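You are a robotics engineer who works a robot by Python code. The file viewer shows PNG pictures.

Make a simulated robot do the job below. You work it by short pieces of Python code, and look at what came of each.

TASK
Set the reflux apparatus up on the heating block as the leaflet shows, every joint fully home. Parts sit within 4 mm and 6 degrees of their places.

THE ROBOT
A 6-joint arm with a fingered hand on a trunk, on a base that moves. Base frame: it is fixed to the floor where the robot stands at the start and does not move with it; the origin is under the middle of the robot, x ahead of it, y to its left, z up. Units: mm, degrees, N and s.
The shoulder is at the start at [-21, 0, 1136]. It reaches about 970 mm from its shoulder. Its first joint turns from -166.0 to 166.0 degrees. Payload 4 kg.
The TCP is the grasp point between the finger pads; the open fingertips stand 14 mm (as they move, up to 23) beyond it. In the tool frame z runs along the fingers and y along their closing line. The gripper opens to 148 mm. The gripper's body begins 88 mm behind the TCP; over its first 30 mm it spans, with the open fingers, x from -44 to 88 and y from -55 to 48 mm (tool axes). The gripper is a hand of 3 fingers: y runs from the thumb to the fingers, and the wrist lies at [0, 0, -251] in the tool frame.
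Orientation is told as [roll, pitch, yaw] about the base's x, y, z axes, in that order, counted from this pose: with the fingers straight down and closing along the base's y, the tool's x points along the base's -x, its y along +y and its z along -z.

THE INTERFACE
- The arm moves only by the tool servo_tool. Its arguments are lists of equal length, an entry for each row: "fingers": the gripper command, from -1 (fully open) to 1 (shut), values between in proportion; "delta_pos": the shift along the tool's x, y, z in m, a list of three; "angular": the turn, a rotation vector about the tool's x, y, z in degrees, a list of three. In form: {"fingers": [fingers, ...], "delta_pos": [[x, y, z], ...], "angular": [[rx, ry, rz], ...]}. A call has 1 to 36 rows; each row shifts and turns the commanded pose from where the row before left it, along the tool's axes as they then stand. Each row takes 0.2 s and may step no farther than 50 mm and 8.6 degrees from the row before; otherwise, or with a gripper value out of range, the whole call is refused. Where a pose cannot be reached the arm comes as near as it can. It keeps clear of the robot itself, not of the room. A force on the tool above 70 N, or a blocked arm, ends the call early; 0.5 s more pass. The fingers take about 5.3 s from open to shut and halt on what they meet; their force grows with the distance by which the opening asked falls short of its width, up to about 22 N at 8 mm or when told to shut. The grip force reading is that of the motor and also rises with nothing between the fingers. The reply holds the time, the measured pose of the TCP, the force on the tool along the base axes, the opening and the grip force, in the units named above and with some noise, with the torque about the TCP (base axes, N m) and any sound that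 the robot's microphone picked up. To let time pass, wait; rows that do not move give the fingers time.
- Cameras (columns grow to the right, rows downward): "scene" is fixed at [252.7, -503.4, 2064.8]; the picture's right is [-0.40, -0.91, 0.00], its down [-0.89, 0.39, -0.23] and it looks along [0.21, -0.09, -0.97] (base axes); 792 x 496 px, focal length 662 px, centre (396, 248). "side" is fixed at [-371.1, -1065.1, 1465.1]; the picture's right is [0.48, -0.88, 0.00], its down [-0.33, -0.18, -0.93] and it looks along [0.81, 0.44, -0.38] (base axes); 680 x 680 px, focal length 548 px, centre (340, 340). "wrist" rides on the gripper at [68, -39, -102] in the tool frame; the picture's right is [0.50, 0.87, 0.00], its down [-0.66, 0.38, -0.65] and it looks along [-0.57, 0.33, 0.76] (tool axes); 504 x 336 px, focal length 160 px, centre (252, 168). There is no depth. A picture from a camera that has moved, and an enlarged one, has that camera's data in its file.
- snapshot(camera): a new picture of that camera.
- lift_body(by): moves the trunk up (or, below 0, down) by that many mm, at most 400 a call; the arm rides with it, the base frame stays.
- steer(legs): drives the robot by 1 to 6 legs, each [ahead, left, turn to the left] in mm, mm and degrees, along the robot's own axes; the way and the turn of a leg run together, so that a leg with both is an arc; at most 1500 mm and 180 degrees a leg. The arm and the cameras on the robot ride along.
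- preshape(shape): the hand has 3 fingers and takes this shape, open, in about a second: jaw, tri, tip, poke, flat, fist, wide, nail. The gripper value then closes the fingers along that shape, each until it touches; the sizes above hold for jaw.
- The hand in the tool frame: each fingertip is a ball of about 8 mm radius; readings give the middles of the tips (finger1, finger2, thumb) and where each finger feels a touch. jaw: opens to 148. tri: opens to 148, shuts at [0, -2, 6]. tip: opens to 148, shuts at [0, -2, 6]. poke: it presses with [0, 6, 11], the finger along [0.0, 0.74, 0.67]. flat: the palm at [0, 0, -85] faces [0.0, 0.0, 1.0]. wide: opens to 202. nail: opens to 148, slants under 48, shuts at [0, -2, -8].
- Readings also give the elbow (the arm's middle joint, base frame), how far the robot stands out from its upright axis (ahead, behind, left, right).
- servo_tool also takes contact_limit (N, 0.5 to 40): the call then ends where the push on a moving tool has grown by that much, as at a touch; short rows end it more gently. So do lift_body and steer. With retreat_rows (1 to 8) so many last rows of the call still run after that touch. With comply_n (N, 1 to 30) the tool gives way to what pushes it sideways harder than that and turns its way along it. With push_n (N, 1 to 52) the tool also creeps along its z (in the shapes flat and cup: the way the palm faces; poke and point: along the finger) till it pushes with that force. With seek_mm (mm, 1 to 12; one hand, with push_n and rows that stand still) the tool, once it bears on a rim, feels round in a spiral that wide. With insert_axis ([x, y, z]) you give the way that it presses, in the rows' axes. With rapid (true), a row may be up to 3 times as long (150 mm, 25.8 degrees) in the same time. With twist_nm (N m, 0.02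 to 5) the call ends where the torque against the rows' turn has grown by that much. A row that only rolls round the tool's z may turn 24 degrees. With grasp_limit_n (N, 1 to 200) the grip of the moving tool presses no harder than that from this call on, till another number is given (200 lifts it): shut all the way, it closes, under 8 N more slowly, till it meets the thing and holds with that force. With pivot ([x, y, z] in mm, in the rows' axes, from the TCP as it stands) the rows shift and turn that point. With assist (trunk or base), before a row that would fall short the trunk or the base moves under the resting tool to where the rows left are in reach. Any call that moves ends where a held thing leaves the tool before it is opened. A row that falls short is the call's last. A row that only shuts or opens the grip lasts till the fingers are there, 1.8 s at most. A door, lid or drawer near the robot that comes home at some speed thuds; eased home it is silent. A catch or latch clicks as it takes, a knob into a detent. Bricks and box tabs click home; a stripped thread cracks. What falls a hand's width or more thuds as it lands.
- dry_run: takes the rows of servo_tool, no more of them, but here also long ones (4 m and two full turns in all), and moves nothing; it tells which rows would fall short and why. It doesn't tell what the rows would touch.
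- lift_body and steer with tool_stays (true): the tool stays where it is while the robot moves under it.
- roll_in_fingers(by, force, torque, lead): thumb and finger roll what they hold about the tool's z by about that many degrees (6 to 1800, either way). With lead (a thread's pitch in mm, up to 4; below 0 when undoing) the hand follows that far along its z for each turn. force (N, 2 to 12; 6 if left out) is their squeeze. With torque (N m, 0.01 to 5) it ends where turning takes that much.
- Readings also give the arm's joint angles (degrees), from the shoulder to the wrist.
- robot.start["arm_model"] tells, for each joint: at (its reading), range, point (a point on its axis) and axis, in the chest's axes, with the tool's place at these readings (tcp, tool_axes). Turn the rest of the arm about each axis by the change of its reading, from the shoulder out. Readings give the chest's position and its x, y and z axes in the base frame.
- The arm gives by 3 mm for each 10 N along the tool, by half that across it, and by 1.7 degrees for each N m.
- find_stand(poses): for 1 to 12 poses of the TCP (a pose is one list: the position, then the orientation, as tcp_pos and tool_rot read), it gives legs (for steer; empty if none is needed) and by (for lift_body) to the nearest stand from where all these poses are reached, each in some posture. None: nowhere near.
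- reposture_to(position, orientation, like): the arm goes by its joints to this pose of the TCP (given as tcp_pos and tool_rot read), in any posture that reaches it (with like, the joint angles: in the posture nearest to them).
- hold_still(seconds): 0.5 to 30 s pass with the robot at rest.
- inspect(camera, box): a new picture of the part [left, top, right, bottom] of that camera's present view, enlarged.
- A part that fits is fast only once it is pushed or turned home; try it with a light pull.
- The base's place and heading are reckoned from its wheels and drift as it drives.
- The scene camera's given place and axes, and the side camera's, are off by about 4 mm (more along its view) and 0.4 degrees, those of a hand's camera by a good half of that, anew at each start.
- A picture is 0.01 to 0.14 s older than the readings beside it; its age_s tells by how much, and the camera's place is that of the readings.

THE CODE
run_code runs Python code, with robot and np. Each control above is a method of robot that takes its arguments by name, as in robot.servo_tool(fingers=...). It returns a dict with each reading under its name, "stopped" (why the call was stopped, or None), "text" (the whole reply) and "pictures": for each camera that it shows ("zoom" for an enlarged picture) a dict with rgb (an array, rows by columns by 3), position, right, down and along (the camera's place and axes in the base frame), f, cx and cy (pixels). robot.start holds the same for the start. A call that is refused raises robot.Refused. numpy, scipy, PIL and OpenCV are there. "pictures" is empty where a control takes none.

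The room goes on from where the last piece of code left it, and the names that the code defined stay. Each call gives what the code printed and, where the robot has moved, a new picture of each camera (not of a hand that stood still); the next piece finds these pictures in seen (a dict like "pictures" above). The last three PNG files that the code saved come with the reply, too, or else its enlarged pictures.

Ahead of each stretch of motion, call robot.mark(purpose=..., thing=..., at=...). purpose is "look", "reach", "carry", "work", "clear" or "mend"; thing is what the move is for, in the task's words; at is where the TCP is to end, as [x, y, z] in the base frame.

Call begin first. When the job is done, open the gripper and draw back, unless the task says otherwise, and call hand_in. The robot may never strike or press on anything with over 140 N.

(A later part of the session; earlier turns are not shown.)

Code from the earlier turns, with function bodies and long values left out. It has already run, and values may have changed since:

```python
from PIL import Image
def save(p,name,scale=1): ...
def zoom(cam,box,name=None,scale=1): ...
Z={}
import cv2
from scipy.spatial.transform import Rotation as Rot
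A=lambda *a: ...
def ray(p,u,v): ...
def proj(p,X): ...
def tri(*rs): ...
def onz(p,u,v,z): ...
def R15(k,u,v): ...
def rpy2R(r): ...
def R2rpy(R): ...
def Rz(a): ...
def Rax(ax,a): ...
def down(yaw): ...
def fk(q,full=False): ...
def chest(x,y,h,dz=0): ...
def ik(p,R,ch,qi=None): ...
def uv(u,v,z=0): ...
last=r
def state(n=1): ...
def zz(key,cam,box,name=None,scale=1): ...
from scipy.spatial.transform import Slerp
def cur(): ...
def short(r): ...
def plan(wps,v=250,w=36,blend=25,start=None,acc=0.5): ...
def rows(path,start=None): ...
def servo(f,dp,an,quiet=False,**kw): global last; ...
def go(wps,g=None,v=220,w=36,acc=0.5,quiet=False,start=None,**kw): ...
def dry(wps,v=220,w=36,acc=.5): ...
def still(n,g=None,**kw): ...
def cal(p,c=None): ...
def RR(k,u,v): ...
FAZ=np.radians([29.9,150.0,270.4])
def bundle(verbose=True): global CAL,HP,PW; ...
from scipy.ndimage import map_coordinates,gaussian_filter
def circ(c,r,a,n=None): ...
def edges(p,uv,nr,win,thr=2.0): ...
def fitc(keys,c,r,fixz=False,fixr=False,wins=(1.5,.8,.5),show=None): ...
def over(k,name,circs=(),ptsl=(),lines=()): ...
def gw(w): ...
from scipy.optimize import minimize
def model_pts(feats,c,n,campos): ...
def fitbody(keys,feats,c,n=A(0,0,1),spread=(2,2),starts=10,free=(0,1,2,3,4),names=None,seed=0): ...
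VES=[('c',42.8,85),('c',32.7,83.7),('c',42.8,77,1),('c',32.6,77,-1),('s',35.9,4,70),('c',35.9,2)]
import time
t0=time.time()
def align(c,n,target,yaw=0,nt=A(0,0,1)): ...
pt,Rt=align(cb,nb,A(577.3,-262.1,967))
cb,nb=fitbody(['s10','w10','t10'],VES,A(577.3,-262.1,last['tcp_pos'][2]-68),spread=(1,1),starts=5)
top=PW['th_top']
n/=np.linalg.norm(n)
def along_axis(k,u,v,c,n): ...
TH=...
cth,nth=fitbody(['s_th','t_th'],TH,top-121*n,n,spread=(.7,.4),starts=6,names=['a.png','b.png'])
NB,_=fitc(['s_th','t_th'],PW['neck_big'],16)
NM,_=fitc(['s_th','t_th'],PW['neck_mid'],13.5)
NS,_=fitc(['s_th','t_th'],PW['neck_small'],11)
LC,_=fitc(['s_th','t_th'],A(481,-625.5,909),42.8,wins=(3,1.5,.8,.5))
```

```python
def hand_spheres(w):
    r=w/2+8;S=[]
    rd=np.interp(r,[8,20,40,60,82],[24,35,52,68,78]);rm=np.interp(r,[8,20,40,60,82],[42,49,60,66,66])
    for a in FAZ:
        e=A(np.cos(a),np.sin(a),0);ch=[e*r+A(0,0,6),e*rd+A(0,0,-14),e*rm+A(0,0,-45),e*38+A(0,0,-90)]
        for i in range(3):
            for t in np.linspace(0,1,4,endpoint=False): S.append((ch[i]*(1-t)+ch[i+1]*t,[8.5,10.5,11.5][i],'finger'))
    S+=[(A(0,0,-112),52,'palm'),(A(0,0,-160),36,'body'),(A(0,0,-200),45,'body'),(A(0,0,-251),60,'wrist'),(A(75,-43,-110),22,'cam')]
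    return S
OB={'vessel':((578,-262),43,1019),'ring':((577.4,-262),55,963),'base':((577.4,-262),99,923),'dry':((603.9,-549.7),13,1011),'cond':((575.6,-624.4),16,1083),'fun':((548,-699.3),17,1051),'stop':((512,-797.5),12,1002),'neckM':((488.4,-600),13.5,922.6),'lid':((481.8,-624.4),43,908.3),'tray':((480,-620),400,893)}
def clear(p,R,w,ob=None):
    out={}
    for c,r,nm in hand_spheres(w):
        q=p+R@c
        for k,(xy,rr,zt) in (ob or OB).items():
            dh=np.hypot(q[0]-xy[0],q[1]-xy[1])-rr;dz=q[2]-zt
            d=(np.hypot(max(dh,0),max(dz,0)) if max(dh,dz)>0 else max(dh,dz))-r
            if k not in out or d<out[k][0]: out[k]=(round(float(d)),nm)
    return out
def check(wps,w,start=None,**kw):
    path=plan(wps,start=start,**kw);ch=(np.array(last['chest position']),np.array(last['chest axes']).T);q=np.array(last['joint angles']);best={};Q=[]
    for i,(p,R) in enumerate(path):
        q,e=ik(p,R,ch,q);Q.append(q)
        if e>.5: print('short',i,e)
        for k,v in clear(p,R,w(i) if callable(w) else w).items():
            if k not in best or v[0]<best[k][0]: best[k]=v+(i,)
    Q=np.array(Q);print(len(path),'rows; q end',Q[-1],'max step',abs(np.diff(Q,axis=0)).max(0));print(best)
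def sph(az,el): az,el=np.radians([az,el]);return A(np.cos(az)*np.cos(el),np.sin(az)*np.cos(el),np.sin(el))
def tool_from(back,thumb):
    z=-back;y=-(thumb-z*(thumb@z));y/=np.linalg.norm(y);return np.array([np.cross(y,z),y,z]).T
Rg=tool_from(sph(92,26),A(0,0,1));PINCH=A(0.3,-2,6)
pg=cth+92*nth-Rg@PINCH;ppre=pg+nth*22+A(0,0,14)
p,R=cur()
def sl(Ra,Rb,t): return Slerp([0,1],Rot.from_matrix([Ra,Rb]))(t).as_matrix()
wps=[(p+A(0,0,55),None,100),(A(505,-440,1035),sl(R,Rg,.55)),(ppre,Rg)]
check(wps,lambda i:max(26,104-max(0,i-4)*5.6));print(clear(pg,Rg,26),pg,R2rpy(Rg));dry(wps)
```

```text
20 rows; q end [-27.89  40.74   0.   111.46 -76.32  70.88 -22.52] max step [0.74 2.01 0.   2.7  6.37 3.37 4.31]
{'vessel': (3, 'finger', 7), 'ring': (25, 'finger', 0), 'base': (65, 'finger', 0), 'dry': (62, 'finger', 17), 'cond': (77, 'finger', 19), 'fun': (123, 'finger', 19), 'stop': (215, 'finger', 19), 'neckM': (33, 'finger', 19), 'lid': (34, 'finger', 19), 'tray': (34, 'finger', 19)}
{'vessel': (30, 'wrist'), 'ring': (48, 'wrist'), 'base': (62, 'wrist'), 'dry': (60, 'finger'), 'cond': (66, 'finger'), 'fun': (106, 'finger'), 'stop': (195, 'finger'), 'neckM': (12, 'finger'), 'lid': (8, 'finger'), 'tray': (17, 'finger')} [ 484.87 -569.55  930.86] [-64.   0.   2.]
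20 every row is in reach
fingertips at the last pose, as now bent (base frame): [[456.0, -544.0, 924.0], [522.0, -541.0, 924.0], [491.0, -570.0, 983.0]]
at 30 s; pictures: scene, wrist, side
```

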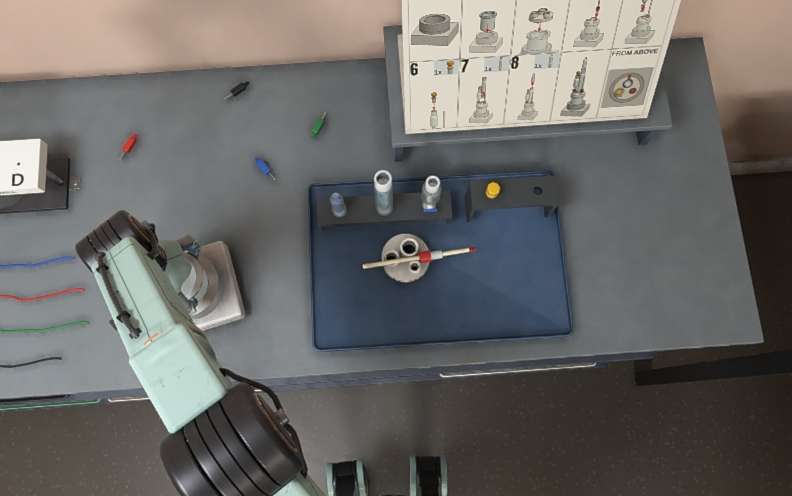

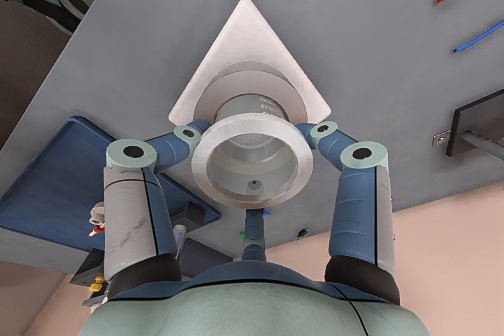

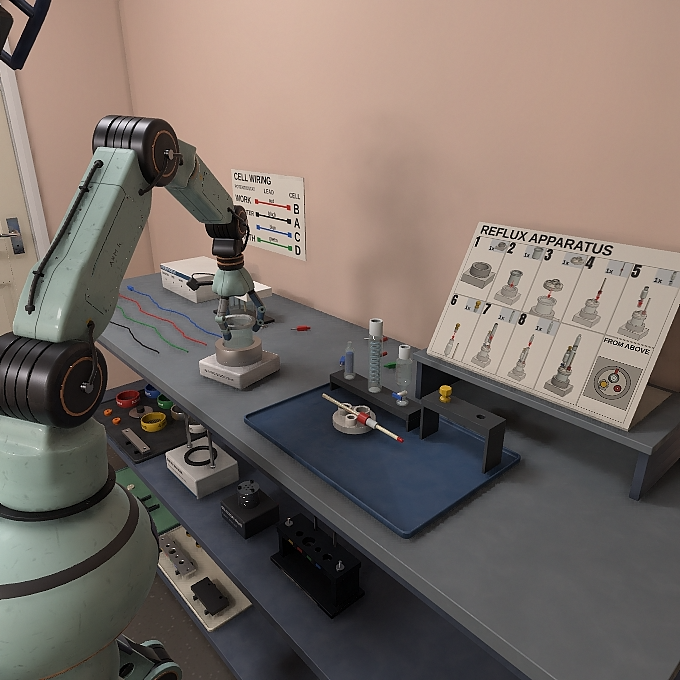

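```python
p,R=cur()
robot.mark(purpose='clear',thing='reaction vessel',at=(p+A(0,0,60)).tolist())
r=still(1,gw(106))
assert r['grip_width']>96
p,R=cur()
wps=[(p+A(0,0,65),None,100),(A(505,-430,1062),sl(R,Rg,.5)),(ppre,Rg)]
check(wps,lambda i:max(26,104-max(0,i-5)*5.6))
robot.mark(purpose='reach',thing='thermometer',at=pg.tolist())
r=go(wps,g=lambda i,n,q: gw(106) if i<5 else gw(26))
zz('s11','side',[262,340,412,470],'a.png',1.5);zz('w11','wrist',[180,80,324,200],'b.png',2.5);zz('t11','scene',[322,205,484,308],'c.png',1.5)
```

```text
stopped=None; time_s=31.1; tcp_pos=[580.2, -263.9, 1000.6]; tool_rot=[2.0, -0.3, -82.9]; ft_force=[0.0, 0.0, -0.3]; wrist_torque=[0.0, 0.0, 0.01]; grip_width=105.7; finger_force=0.0; fingertips=[[52.9, 30.2, 5.4], [-52.2, 30.6, 6.0], [0.0, -60.9, 6.6]]; joint angles=[-34.2, 30.6, 0.0, 88.0, -5.5, 53.7, 9.8] {'mean force': [-0.27, 0.13, 0.62], "joints allow a turn about the tool's z of": [160.0, -180.0]}
21 rows; q end [-27.9   40.72   0.   111.51 -76.33  70.88 -22.5 ] max step [0.72 2.21 0.   2.62 6.3  3.42 4.45]
{'vessel': (6, 'finger', 0), 'ring': (25, 'finger', 0), 'base': (65, 'finger', 0), 'dry': (62, 'finger', 18), 'cond': (77, 'finger', 20), 'fun': (123, 'finger', 20), 'stop': (215, 'finger', 20), 'neckM': (33, 'finger', 20), 'lid': (34, 'finger', 20), 'tray': (34, 'finger', 20)}
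stopped=None; time_s=35.6; tcp_pos=[488.6, -546.0, 947.1]; tool_rot=[-63.6, 0.1, 1.8]; ft_force=[-0.2, -0.1, -0.1]; wrist_torque=[-0.03, 0.03, 0.0]; grip_width=26.2; finger_force=0.1; fingertips=[[17.7, 9.3, 5.5], [-18.3, 9.7, 6.7], [0.6, -21.7, 5.8]]; joint angles=[-28.0, 40.6, 0.0, 111.5, -75.8, 70.7, -22.8] {"joints allow a turn about the tool's z of": [190.0, -150.0]}
at 36 s; pictures: scene, wrist, side, a.png, b.png, c.png
```

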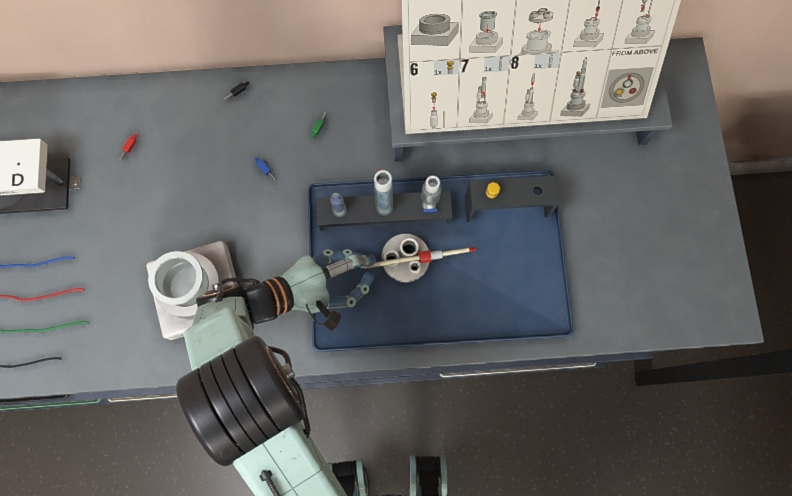

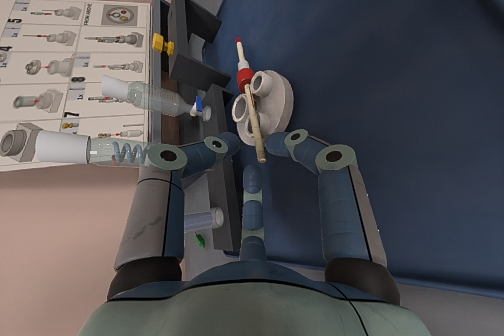

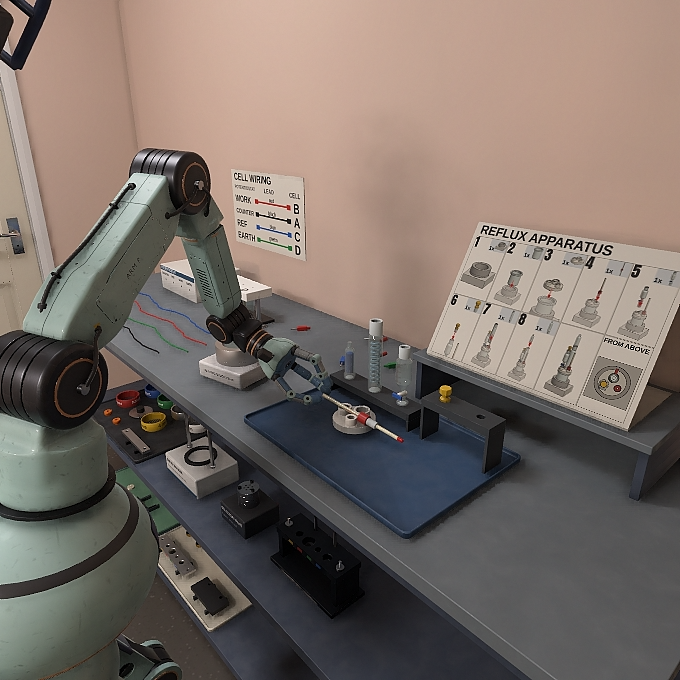

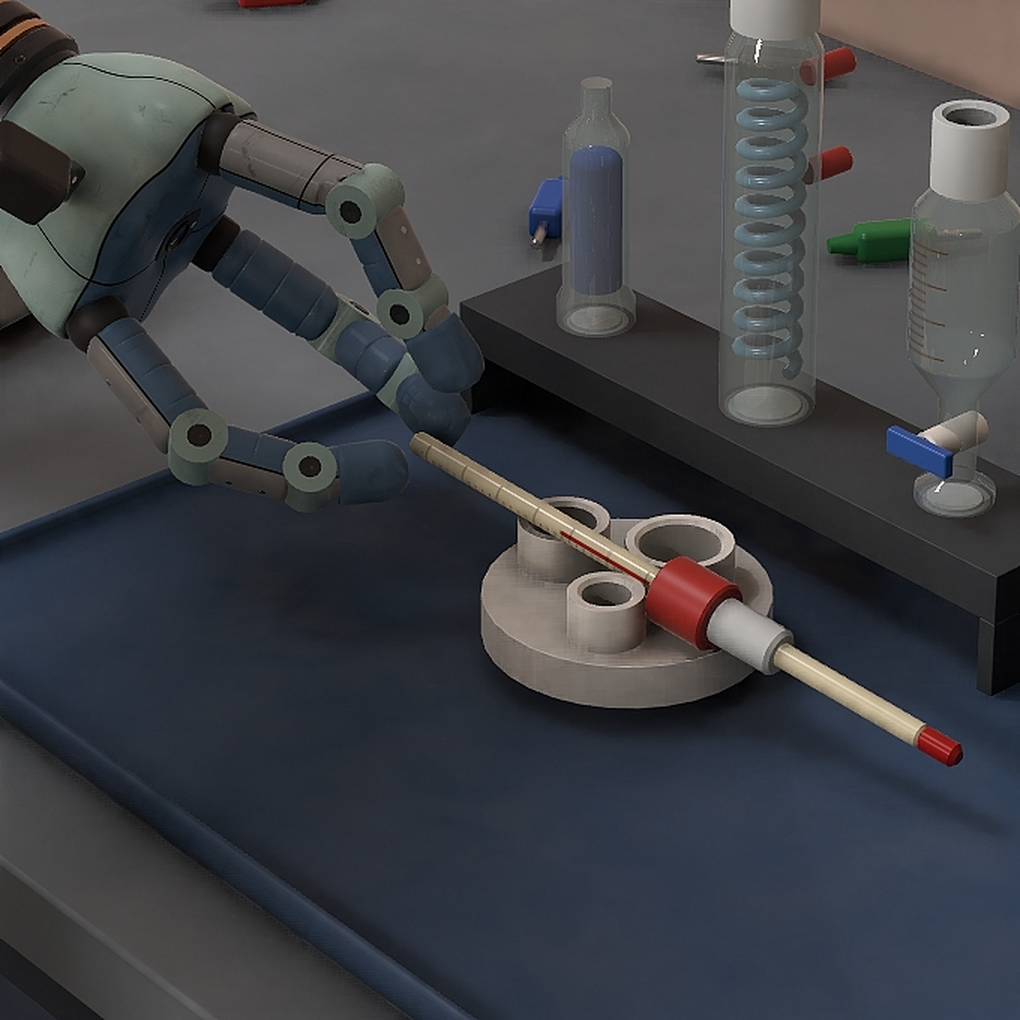

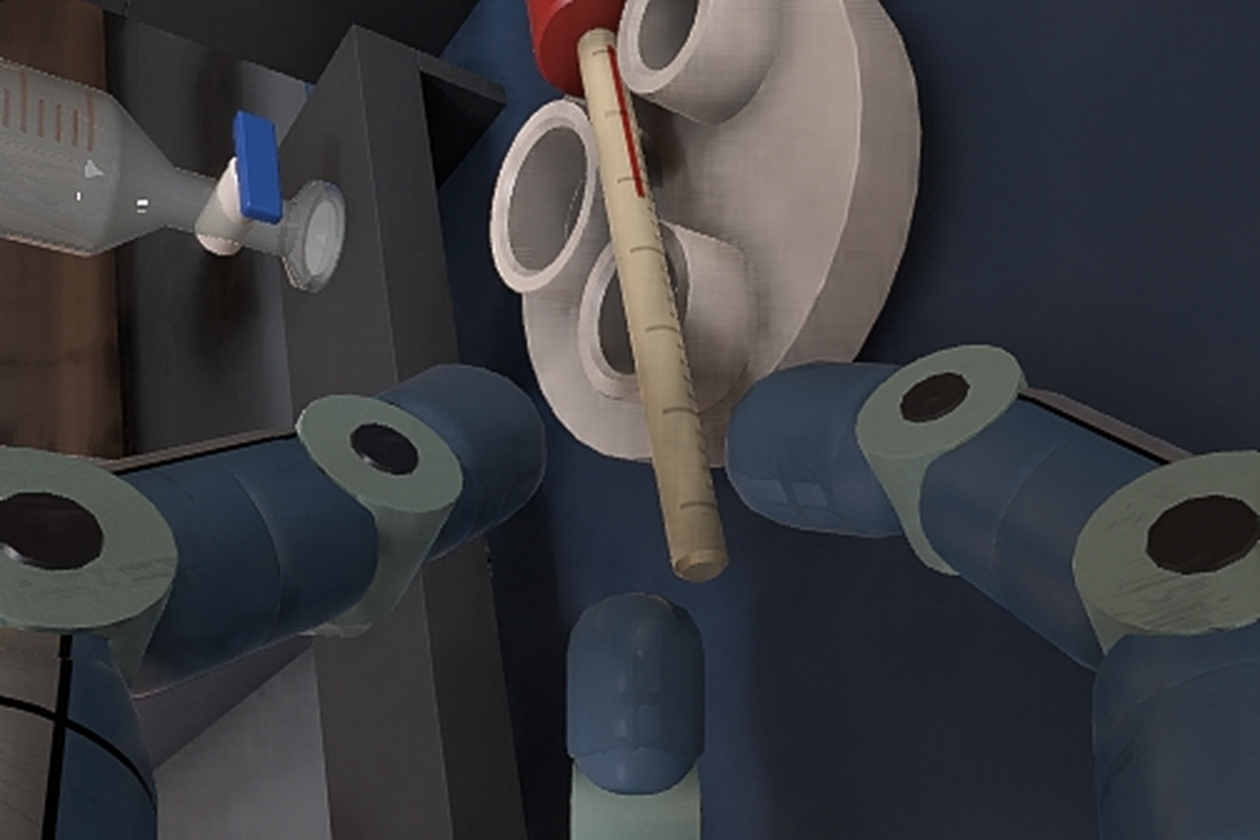

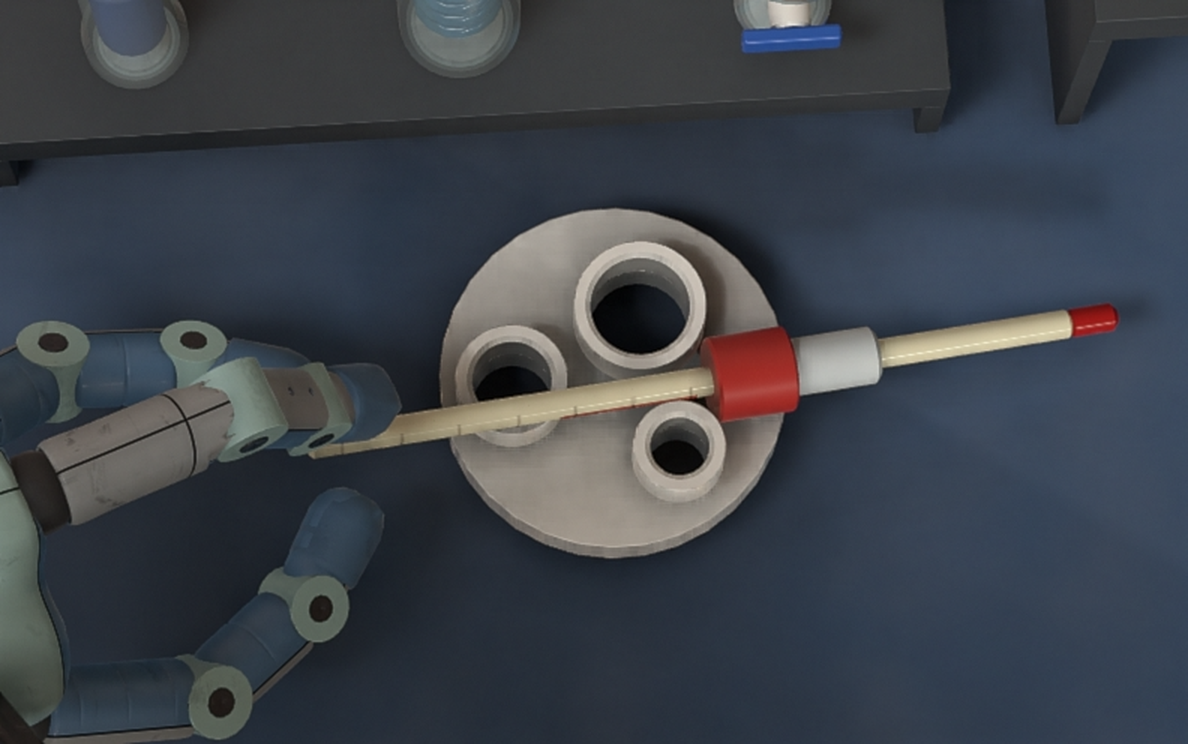

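```python
c1,n1=fitbody(['s11','t11','w11'],TH,cth,nth,spread=(.5,.3),starts=3)
print(proj(cal(Z['w11']),cth+121*nth)*2.5)
PINCH=A(0.3,-1.0,6);pg=cth+92*nth-Rg@PINCH
r=go([(pg,Rg)],v=40,g=lambda i,n,q: gw(26) if i<n-3 else gw(17))
p,R=cur();print(R.T@(cth+92*nth-p))
r=still(3,1,grasp_limit_n=8)
zz('s12','side',[262,340,412,470],'a.png',1.5);zz('w12','wrist',[190,100,316,184],'b.png',2.5);zz('t12','scene',[322,205,484,308],'c.png',1.5)
c1,n1=fitbody(['s12','t12'],TH,cth,nth,spread=(1,1),starts=6)
```

```text
body ['s11', 't11', 'w11'] [ 464.28 -664.77  918.33] axis(deg) [0.22 0.97 0.13] scores [0.405, 0.405, 0.405]
[719.39 577.89]
stopped=None; time_s=37.5; tcp_pos=[485.8, -570.7, 931.8]; tool_rot=[-64.0, 0.0, 2.1]; ft_force=[0.0, -0.3, -0.5]; wrist_torque=[0.02, -0.01, 0.0]; grip_width=16.5; finger_force=0.0; fingertips=[[8.7, 4.4, 2.7], [-8.9, 4.6, 3.1], [0.3, -12.1, 4.7]]; joint angles=[-25.1, 42.2, 0.0, 112.4, -79.7, 69.1, -20.3] {'touch': [[3.0, 1.3, 3.8], [-4.1, 2.5, 0.1], [0.5, -4.9, 5.6]], "joints allow a turn about the tool's z of": [190.0, -150.0]}
[ 1.2  -0.63  5.35]
stopped=None; time_s=39.1; tcp_pos=[485.5, -570.8, 932.0]; tool_rot=[-64.0, 0.0, 2.1]; ft_force=[0.1, 0.6, 0.4]; wrist_torque=[-0.02, -0.02, -0.01]; grip_width=4.5; finger_force=5.3; fingertips=[[6.7, 4.5, 6.8], [-8.8, 4.2, 5.3], [0.3, -11.2, 5.7]]; joint angles=[-25.1, 42.2, 0.0, 112.5, -79.7, 69.1, -20.2] {'mean force': [-0.12, 0.16, 0.23], 'touch': [[2.4, 2.8, 6.5], [-3.3, 2.7, 2.6], [0.9, -5.5, 6.7]], "joints allow a turn about the tool's z of": [190.0, -150.0]}
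body ['s12', 't12'] [ 464.25 -664.81  918.54] axis(deg) [0.23 0.97 0.12] scores [0.515, 0.515, 0.513, 0.513]
at 39 s; pictures: scene, wrist, side, a.png, b.png, c.png
```

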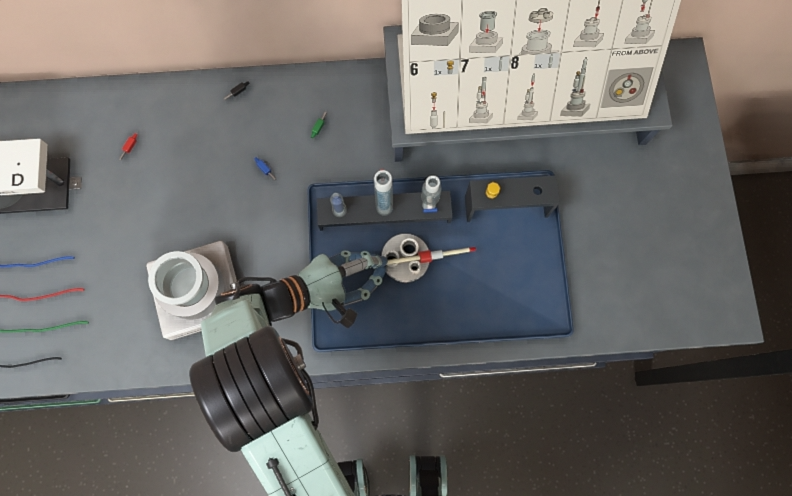

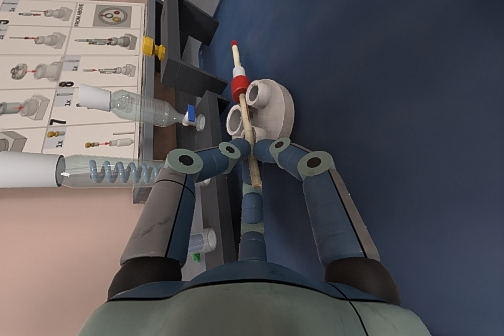

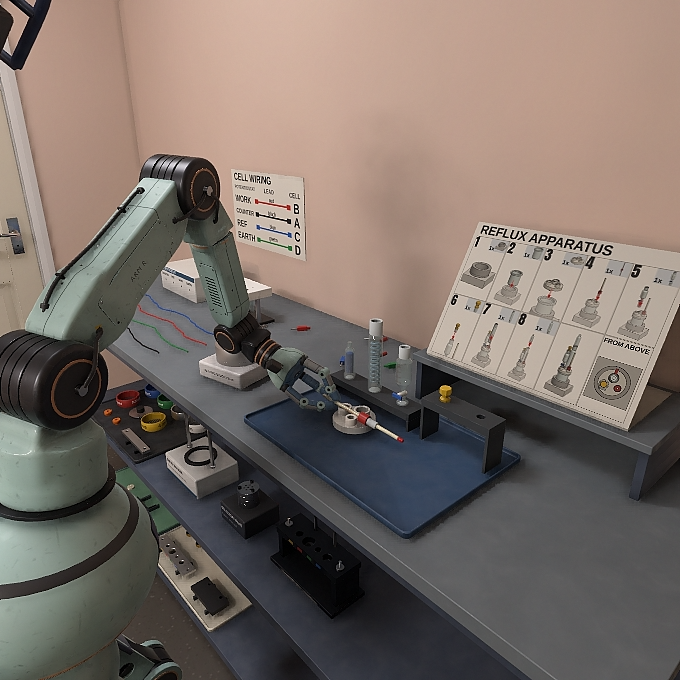

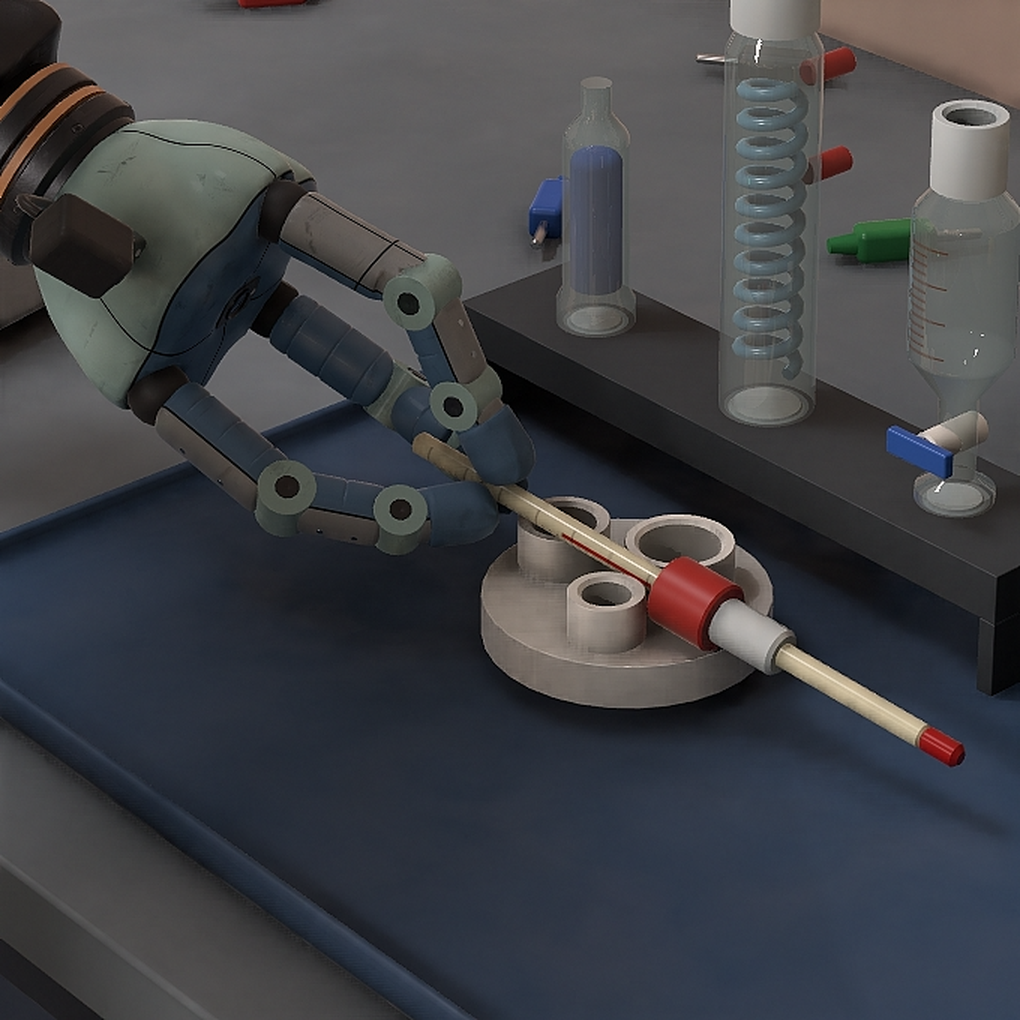

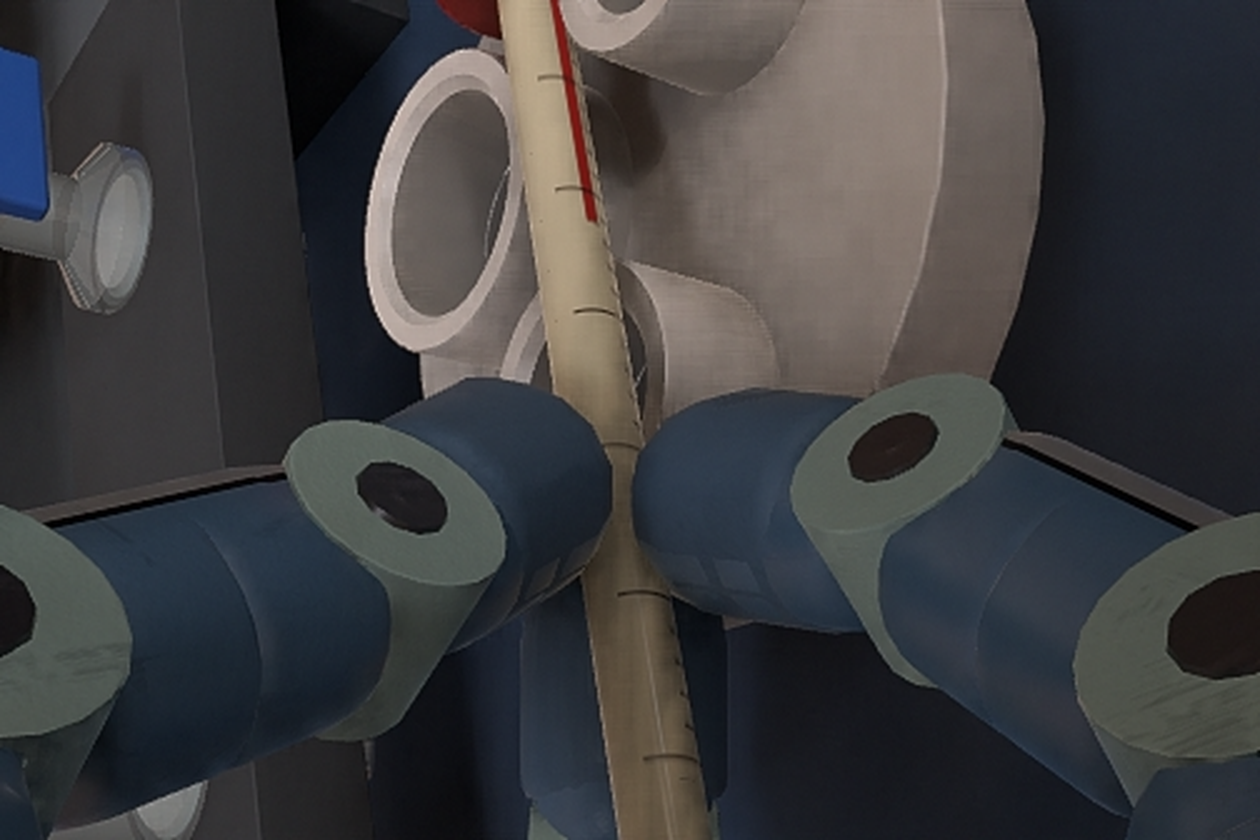

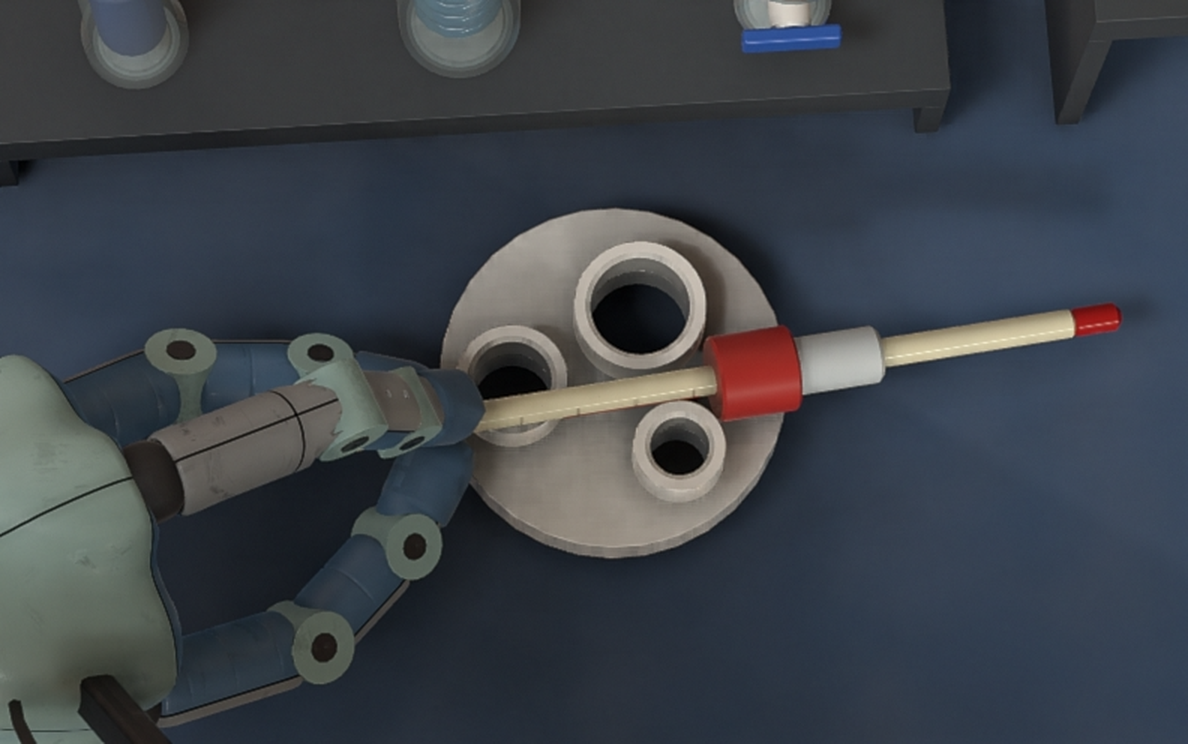

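```python
p,R=cur();az=77.0;e0=7.1
pin_t=R.T@(c1+92*n1-p);print(pin_t)
axr=np.cross(sph(az,0),A(0,0,1))
bulb=c1-82*sph(az,19)
def pole(el,R=R):
    Rn=Rax(axr,el-e0)@R
    q=c1+92*sph(az,el) if el<=19 else bulb+174*sph(az,el)
    return (q-Rn@pin_t,Rn)
wps=[pole(e) for e in (13,19,26,34,42,50,58)]
check(wps,7,w=22)
robot.mark(purpose='carry',thing='thermometer',at=[484,-872,1074])
r=go(wps,w=22,acc=.6)
zz('s13','side',[290,300,450,460],'a.png',1.5);zz('w13','wrist',[150,20,354,200],'b.png',2.5);zz('t13','scene',[340,195,502,298],None,1.5)
c2,n2=fitbody(['s13','t13','w13'],TH,bulb+82*sph(az,58),sph(az,58),spread=(3,3),starts=14);print(np.degrees(np.arctan2(n2[1],n2[0])),np.degrees(np.arcsin(n2[2])),c2-82*n2)
```

```text
[ 0.42 -0.21  5.61]
Traceback (most recent call last):
  File "code34", line 10, in <module>
    check(wps,7,w=22)
    ~~~~~^^^^^^^^^^^^
TypeError: check() got multiple values for argument 'w'
at 39 s; pictures: none, as the robot has not moved
```

```python
check(wps,7)
robot.mark(purpose='carry',thing='thermometer',at=[484,-872,1074])
r=go(wps,w=22,acc=.6)
zz('s13','side',[290,300,450,460],'a.png',1.5);zz('w13','wrist',[150,20,354,200],'b.png',2.5);zz('t13','scene',[340,195,502,298],None,1.5)
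c2,n2=fitbody(['s13','t13','w13'],TH,bulb+82*sph(az,58),sph(az,58),spread=(3,3),starts=14);print(np.degrees(np.arctan2(n2[1],n2[0])),np.degrees(np.arcsin(n2[2])),c2-82*n2)
```

```text
10 rows; q end [   6.56   11.64    0.    111.81  -13.65   34.19 -101.51] max step [ 5.54  5.7   0.    2.07 15.61  6.74 17.47]
{'vessel': (36, 'wrist', 0), 'ring': (57, 'wrist', 0), 'base': (71, 'wrist', 0), 'dry': (63, 'finger', 0), 'cond': (49, 'finger', 7), 'fun': (61, 'finger', 9), 'stop': (128, 'finger', 9), 'neckM': (6, 'finger', 0), 'lid': (11, 'finger', 0), 'tray': (25, 'finger', 0)}
stopped=None; time_s=42.5; tcp_pos=[467.0, -648.4, 1044.6]; tool_rot=[-14.6, -11.8, -3.0]; ft_force=[0.5, -0.3, 0.1]; wrist_torque=[-0.03, -0.03, 0.01]; grip_width=4.5; finger_force=5.8; fingertips=[[8.2, 3.5, 5.9], [-6.2, 3.5, 4.9], [0.3, -11.2, 5.7]]; joint angles=[6.3, 11.6, 0.0, 112.3, -14.6, 33.5, -100.8] {'touch': [[3.6, 1.0, 5.8], [-1.8, 0.4, 4.6], [0.2, -5.0, 7.0]], "joints allow a turn about the tool's z of": [270.0, -70.0]}
body ['s13', 't13', 'w13'] [ 464.68 -697.02  960.19] axis(deg) [ 0.28 28.2 ] scores [0.391, 0.391, 0.391, 0.389]
89.44034132315696 60.51628326315057 [ 464.28 -737.38  888.81]
at 42 s; pictures: scene, wrist, side, a.png, b.png
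```

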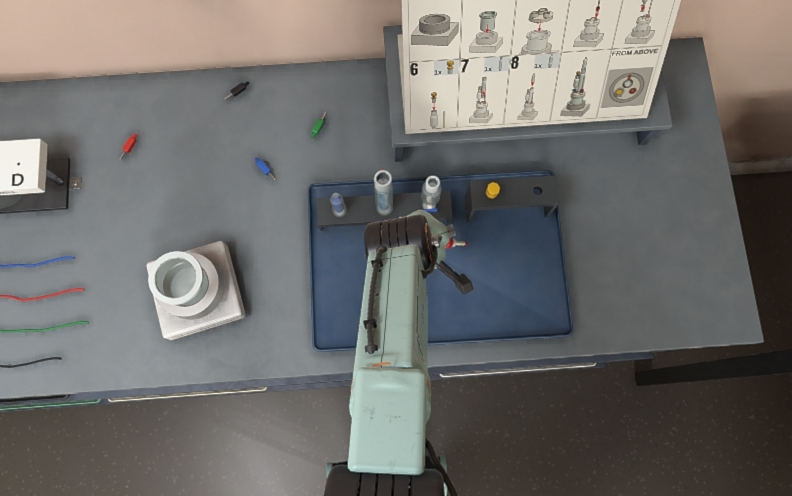

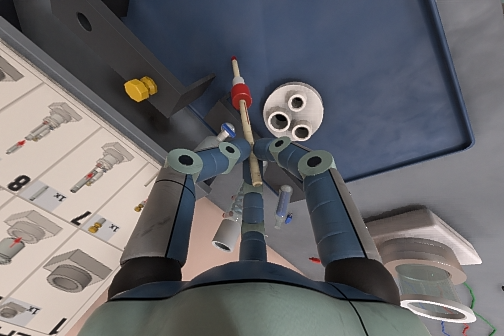

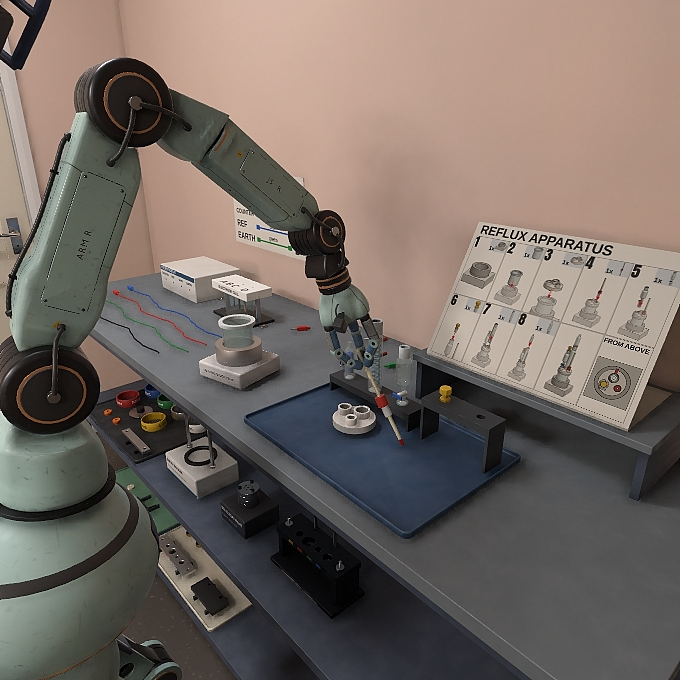

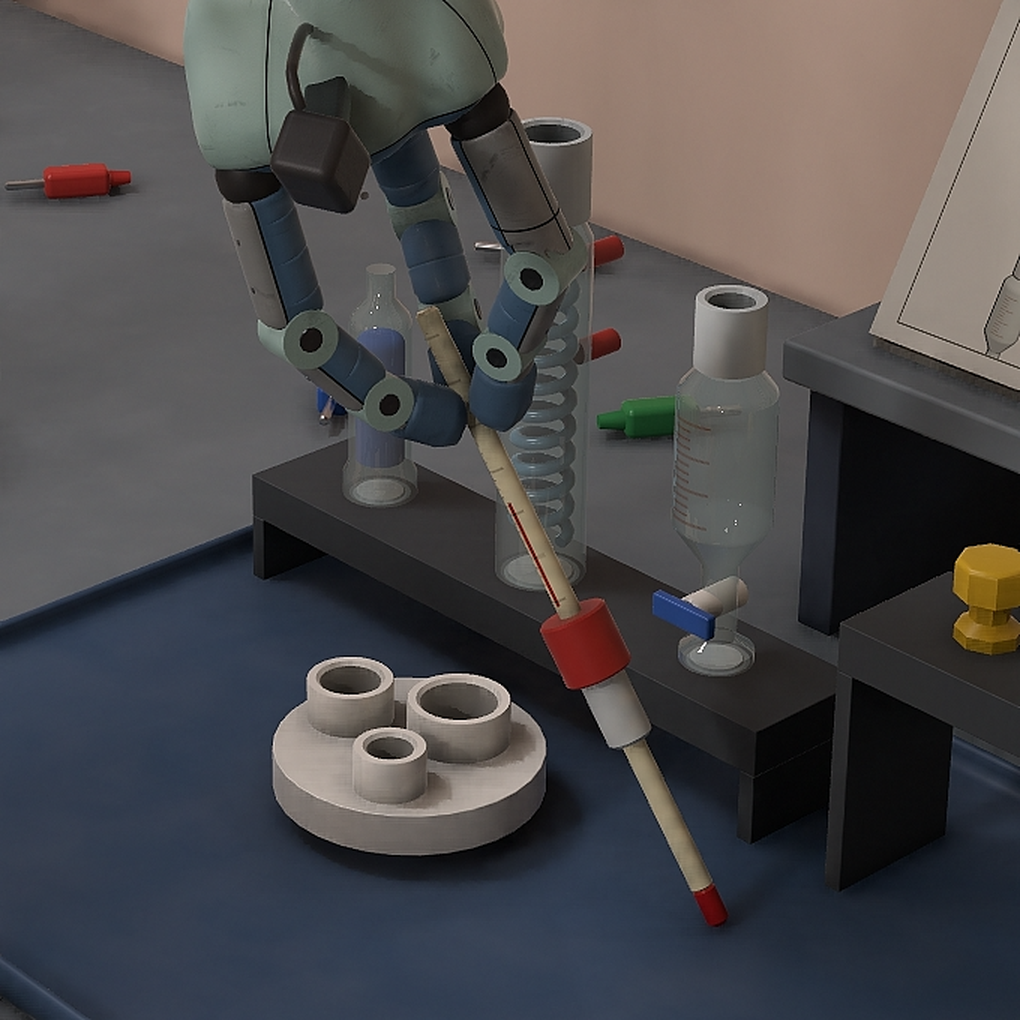

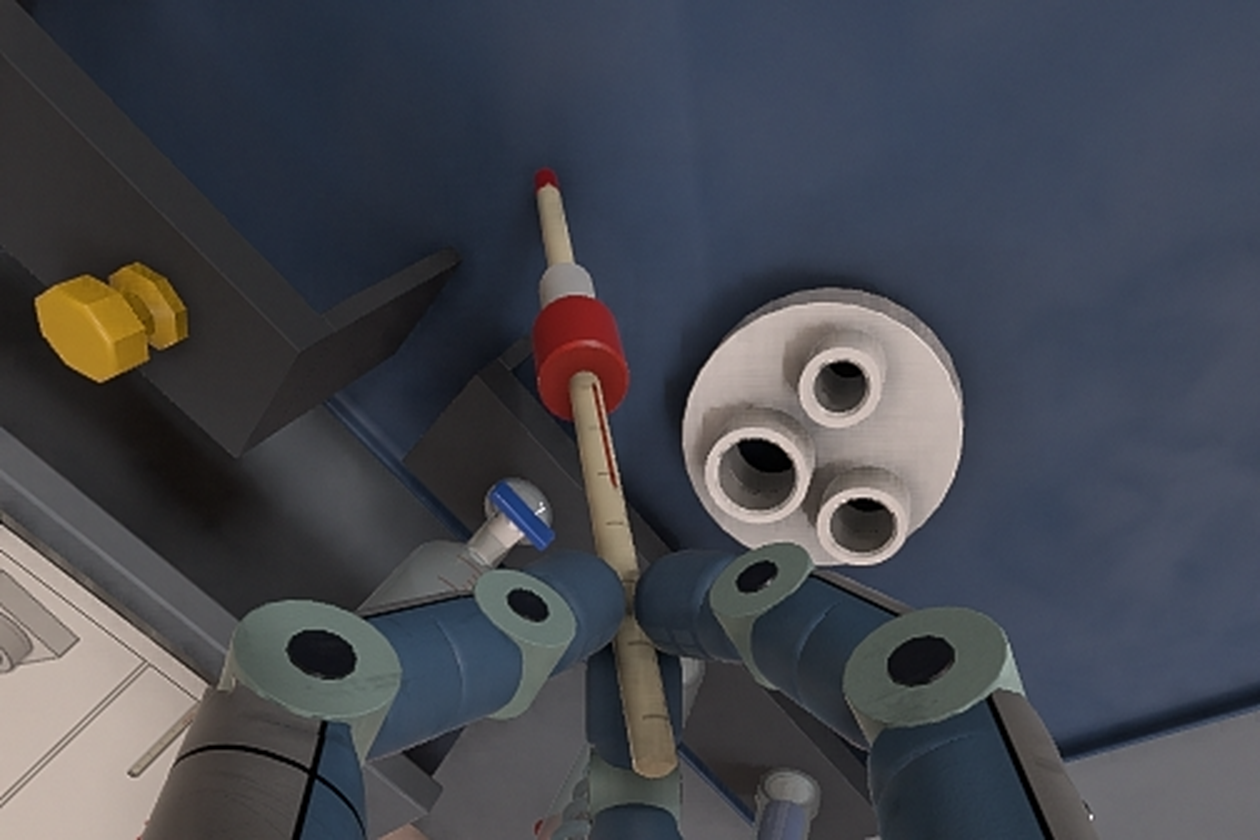

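```python
p,R=cur()
pin=c2+91*n2;print('pinch in tool',R.T@(pin-p),'axis in tool',R.T@n2)
_,Rv=align(pin,n2,pin);back=-Rv[:,2];laz=np.degrees(np.arctan2(back[1],back[0]))%360;print('lean',np.degrees(np.arccos(back[2])),laz)
yw=155-laz
HOLE=A(484.2,-872.4,976.3)
wps=[align(pin,n2,A(455,-745,1090),yw*.35),align(pin,n2,A(448,-810,1165),yw*.75),align(pin,n2,HOLE+A(0,0,173+16),yw)]
check(wps,7);print(R2rpy(wps[-1][1]))
r=go(wps,v=110,w=28,acc=.8)
zz('s14','side',[410,280,570,440],'a.png',1.5);zz('w14','wrist',[150,20,354,200],'b.png',2.5);zz('t14','scene',[470,130,632,233],'c.png',1.5)
c3,n3=fitbody(['s14','t14','w14'],TH,HOLE+A(0,0,98),A(0,0,1),spread=(4,3),starts=16);print(c3-82*n3)
```

```text
pinch in tool [ 2.71 -2.61  5.58] axis in tool [-0.16  0.26 -0.95]
lean 17.696151672966938 231.47901049612094
15 rows; q end [ 30.86  30.19   0.    60.72  11.99  67.37 -59.65] max step [4.08 3.49 0.   5.88 8.16 5.31 8.33]
{'vessel': (316, 'palm', 0), 'ring': (328, 'finger', 0), 'base': (307, 'finger', 0), 'dry': (130, 'finger', 0), 'cond': (51, 'finger', 0), 'fun': (48, 'finger', 2), 'stop': (97, 'finger', 5), 'neckM': (114, 'finger', 0), 'lid': (121, 'finger', 0), 'tray': (136, 'finger', 0)}
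[ 15.26  -9.06 -85.01]
stopped=None; time_s=46.8; tcp_pos=[483.8, -874.7, 1169.8]; tool_rot=[15.1, -8.8, -85.2]; ft_force=[-0.3, 0.0, -0.5]; wrist_torque=[0.0, -0.03, 0.0]; grip_width=4.5; finger_force=6.0; fingertips=[[8.2, 3.5, 5.9], [-8.1, 4.2, 5.4], [0.3, -11.2, 5.7]]; joint angles=[31.0, 30.4, 0.0, 60.7, 12.0, 67.5, -59.6] {'touch': [[3.3, 0.8, 5.8], [-3.2, 0.7, 4.1], [0.6, -4.8, 6.7]], "joints allow a turn about the tool's z of": [230.0, -110.0]}
body ['s14', 't14', 'w14'] [ 492.11 -874.11 1070.97] axis(deg) [-4.83 -0.55] scores [0.442, 0.438, 0.438, 0.316]
[ 499.03 -873.32  989.27]
at 47 s; pictures: scene, wrist, side, a.png, b.png, c.png
```

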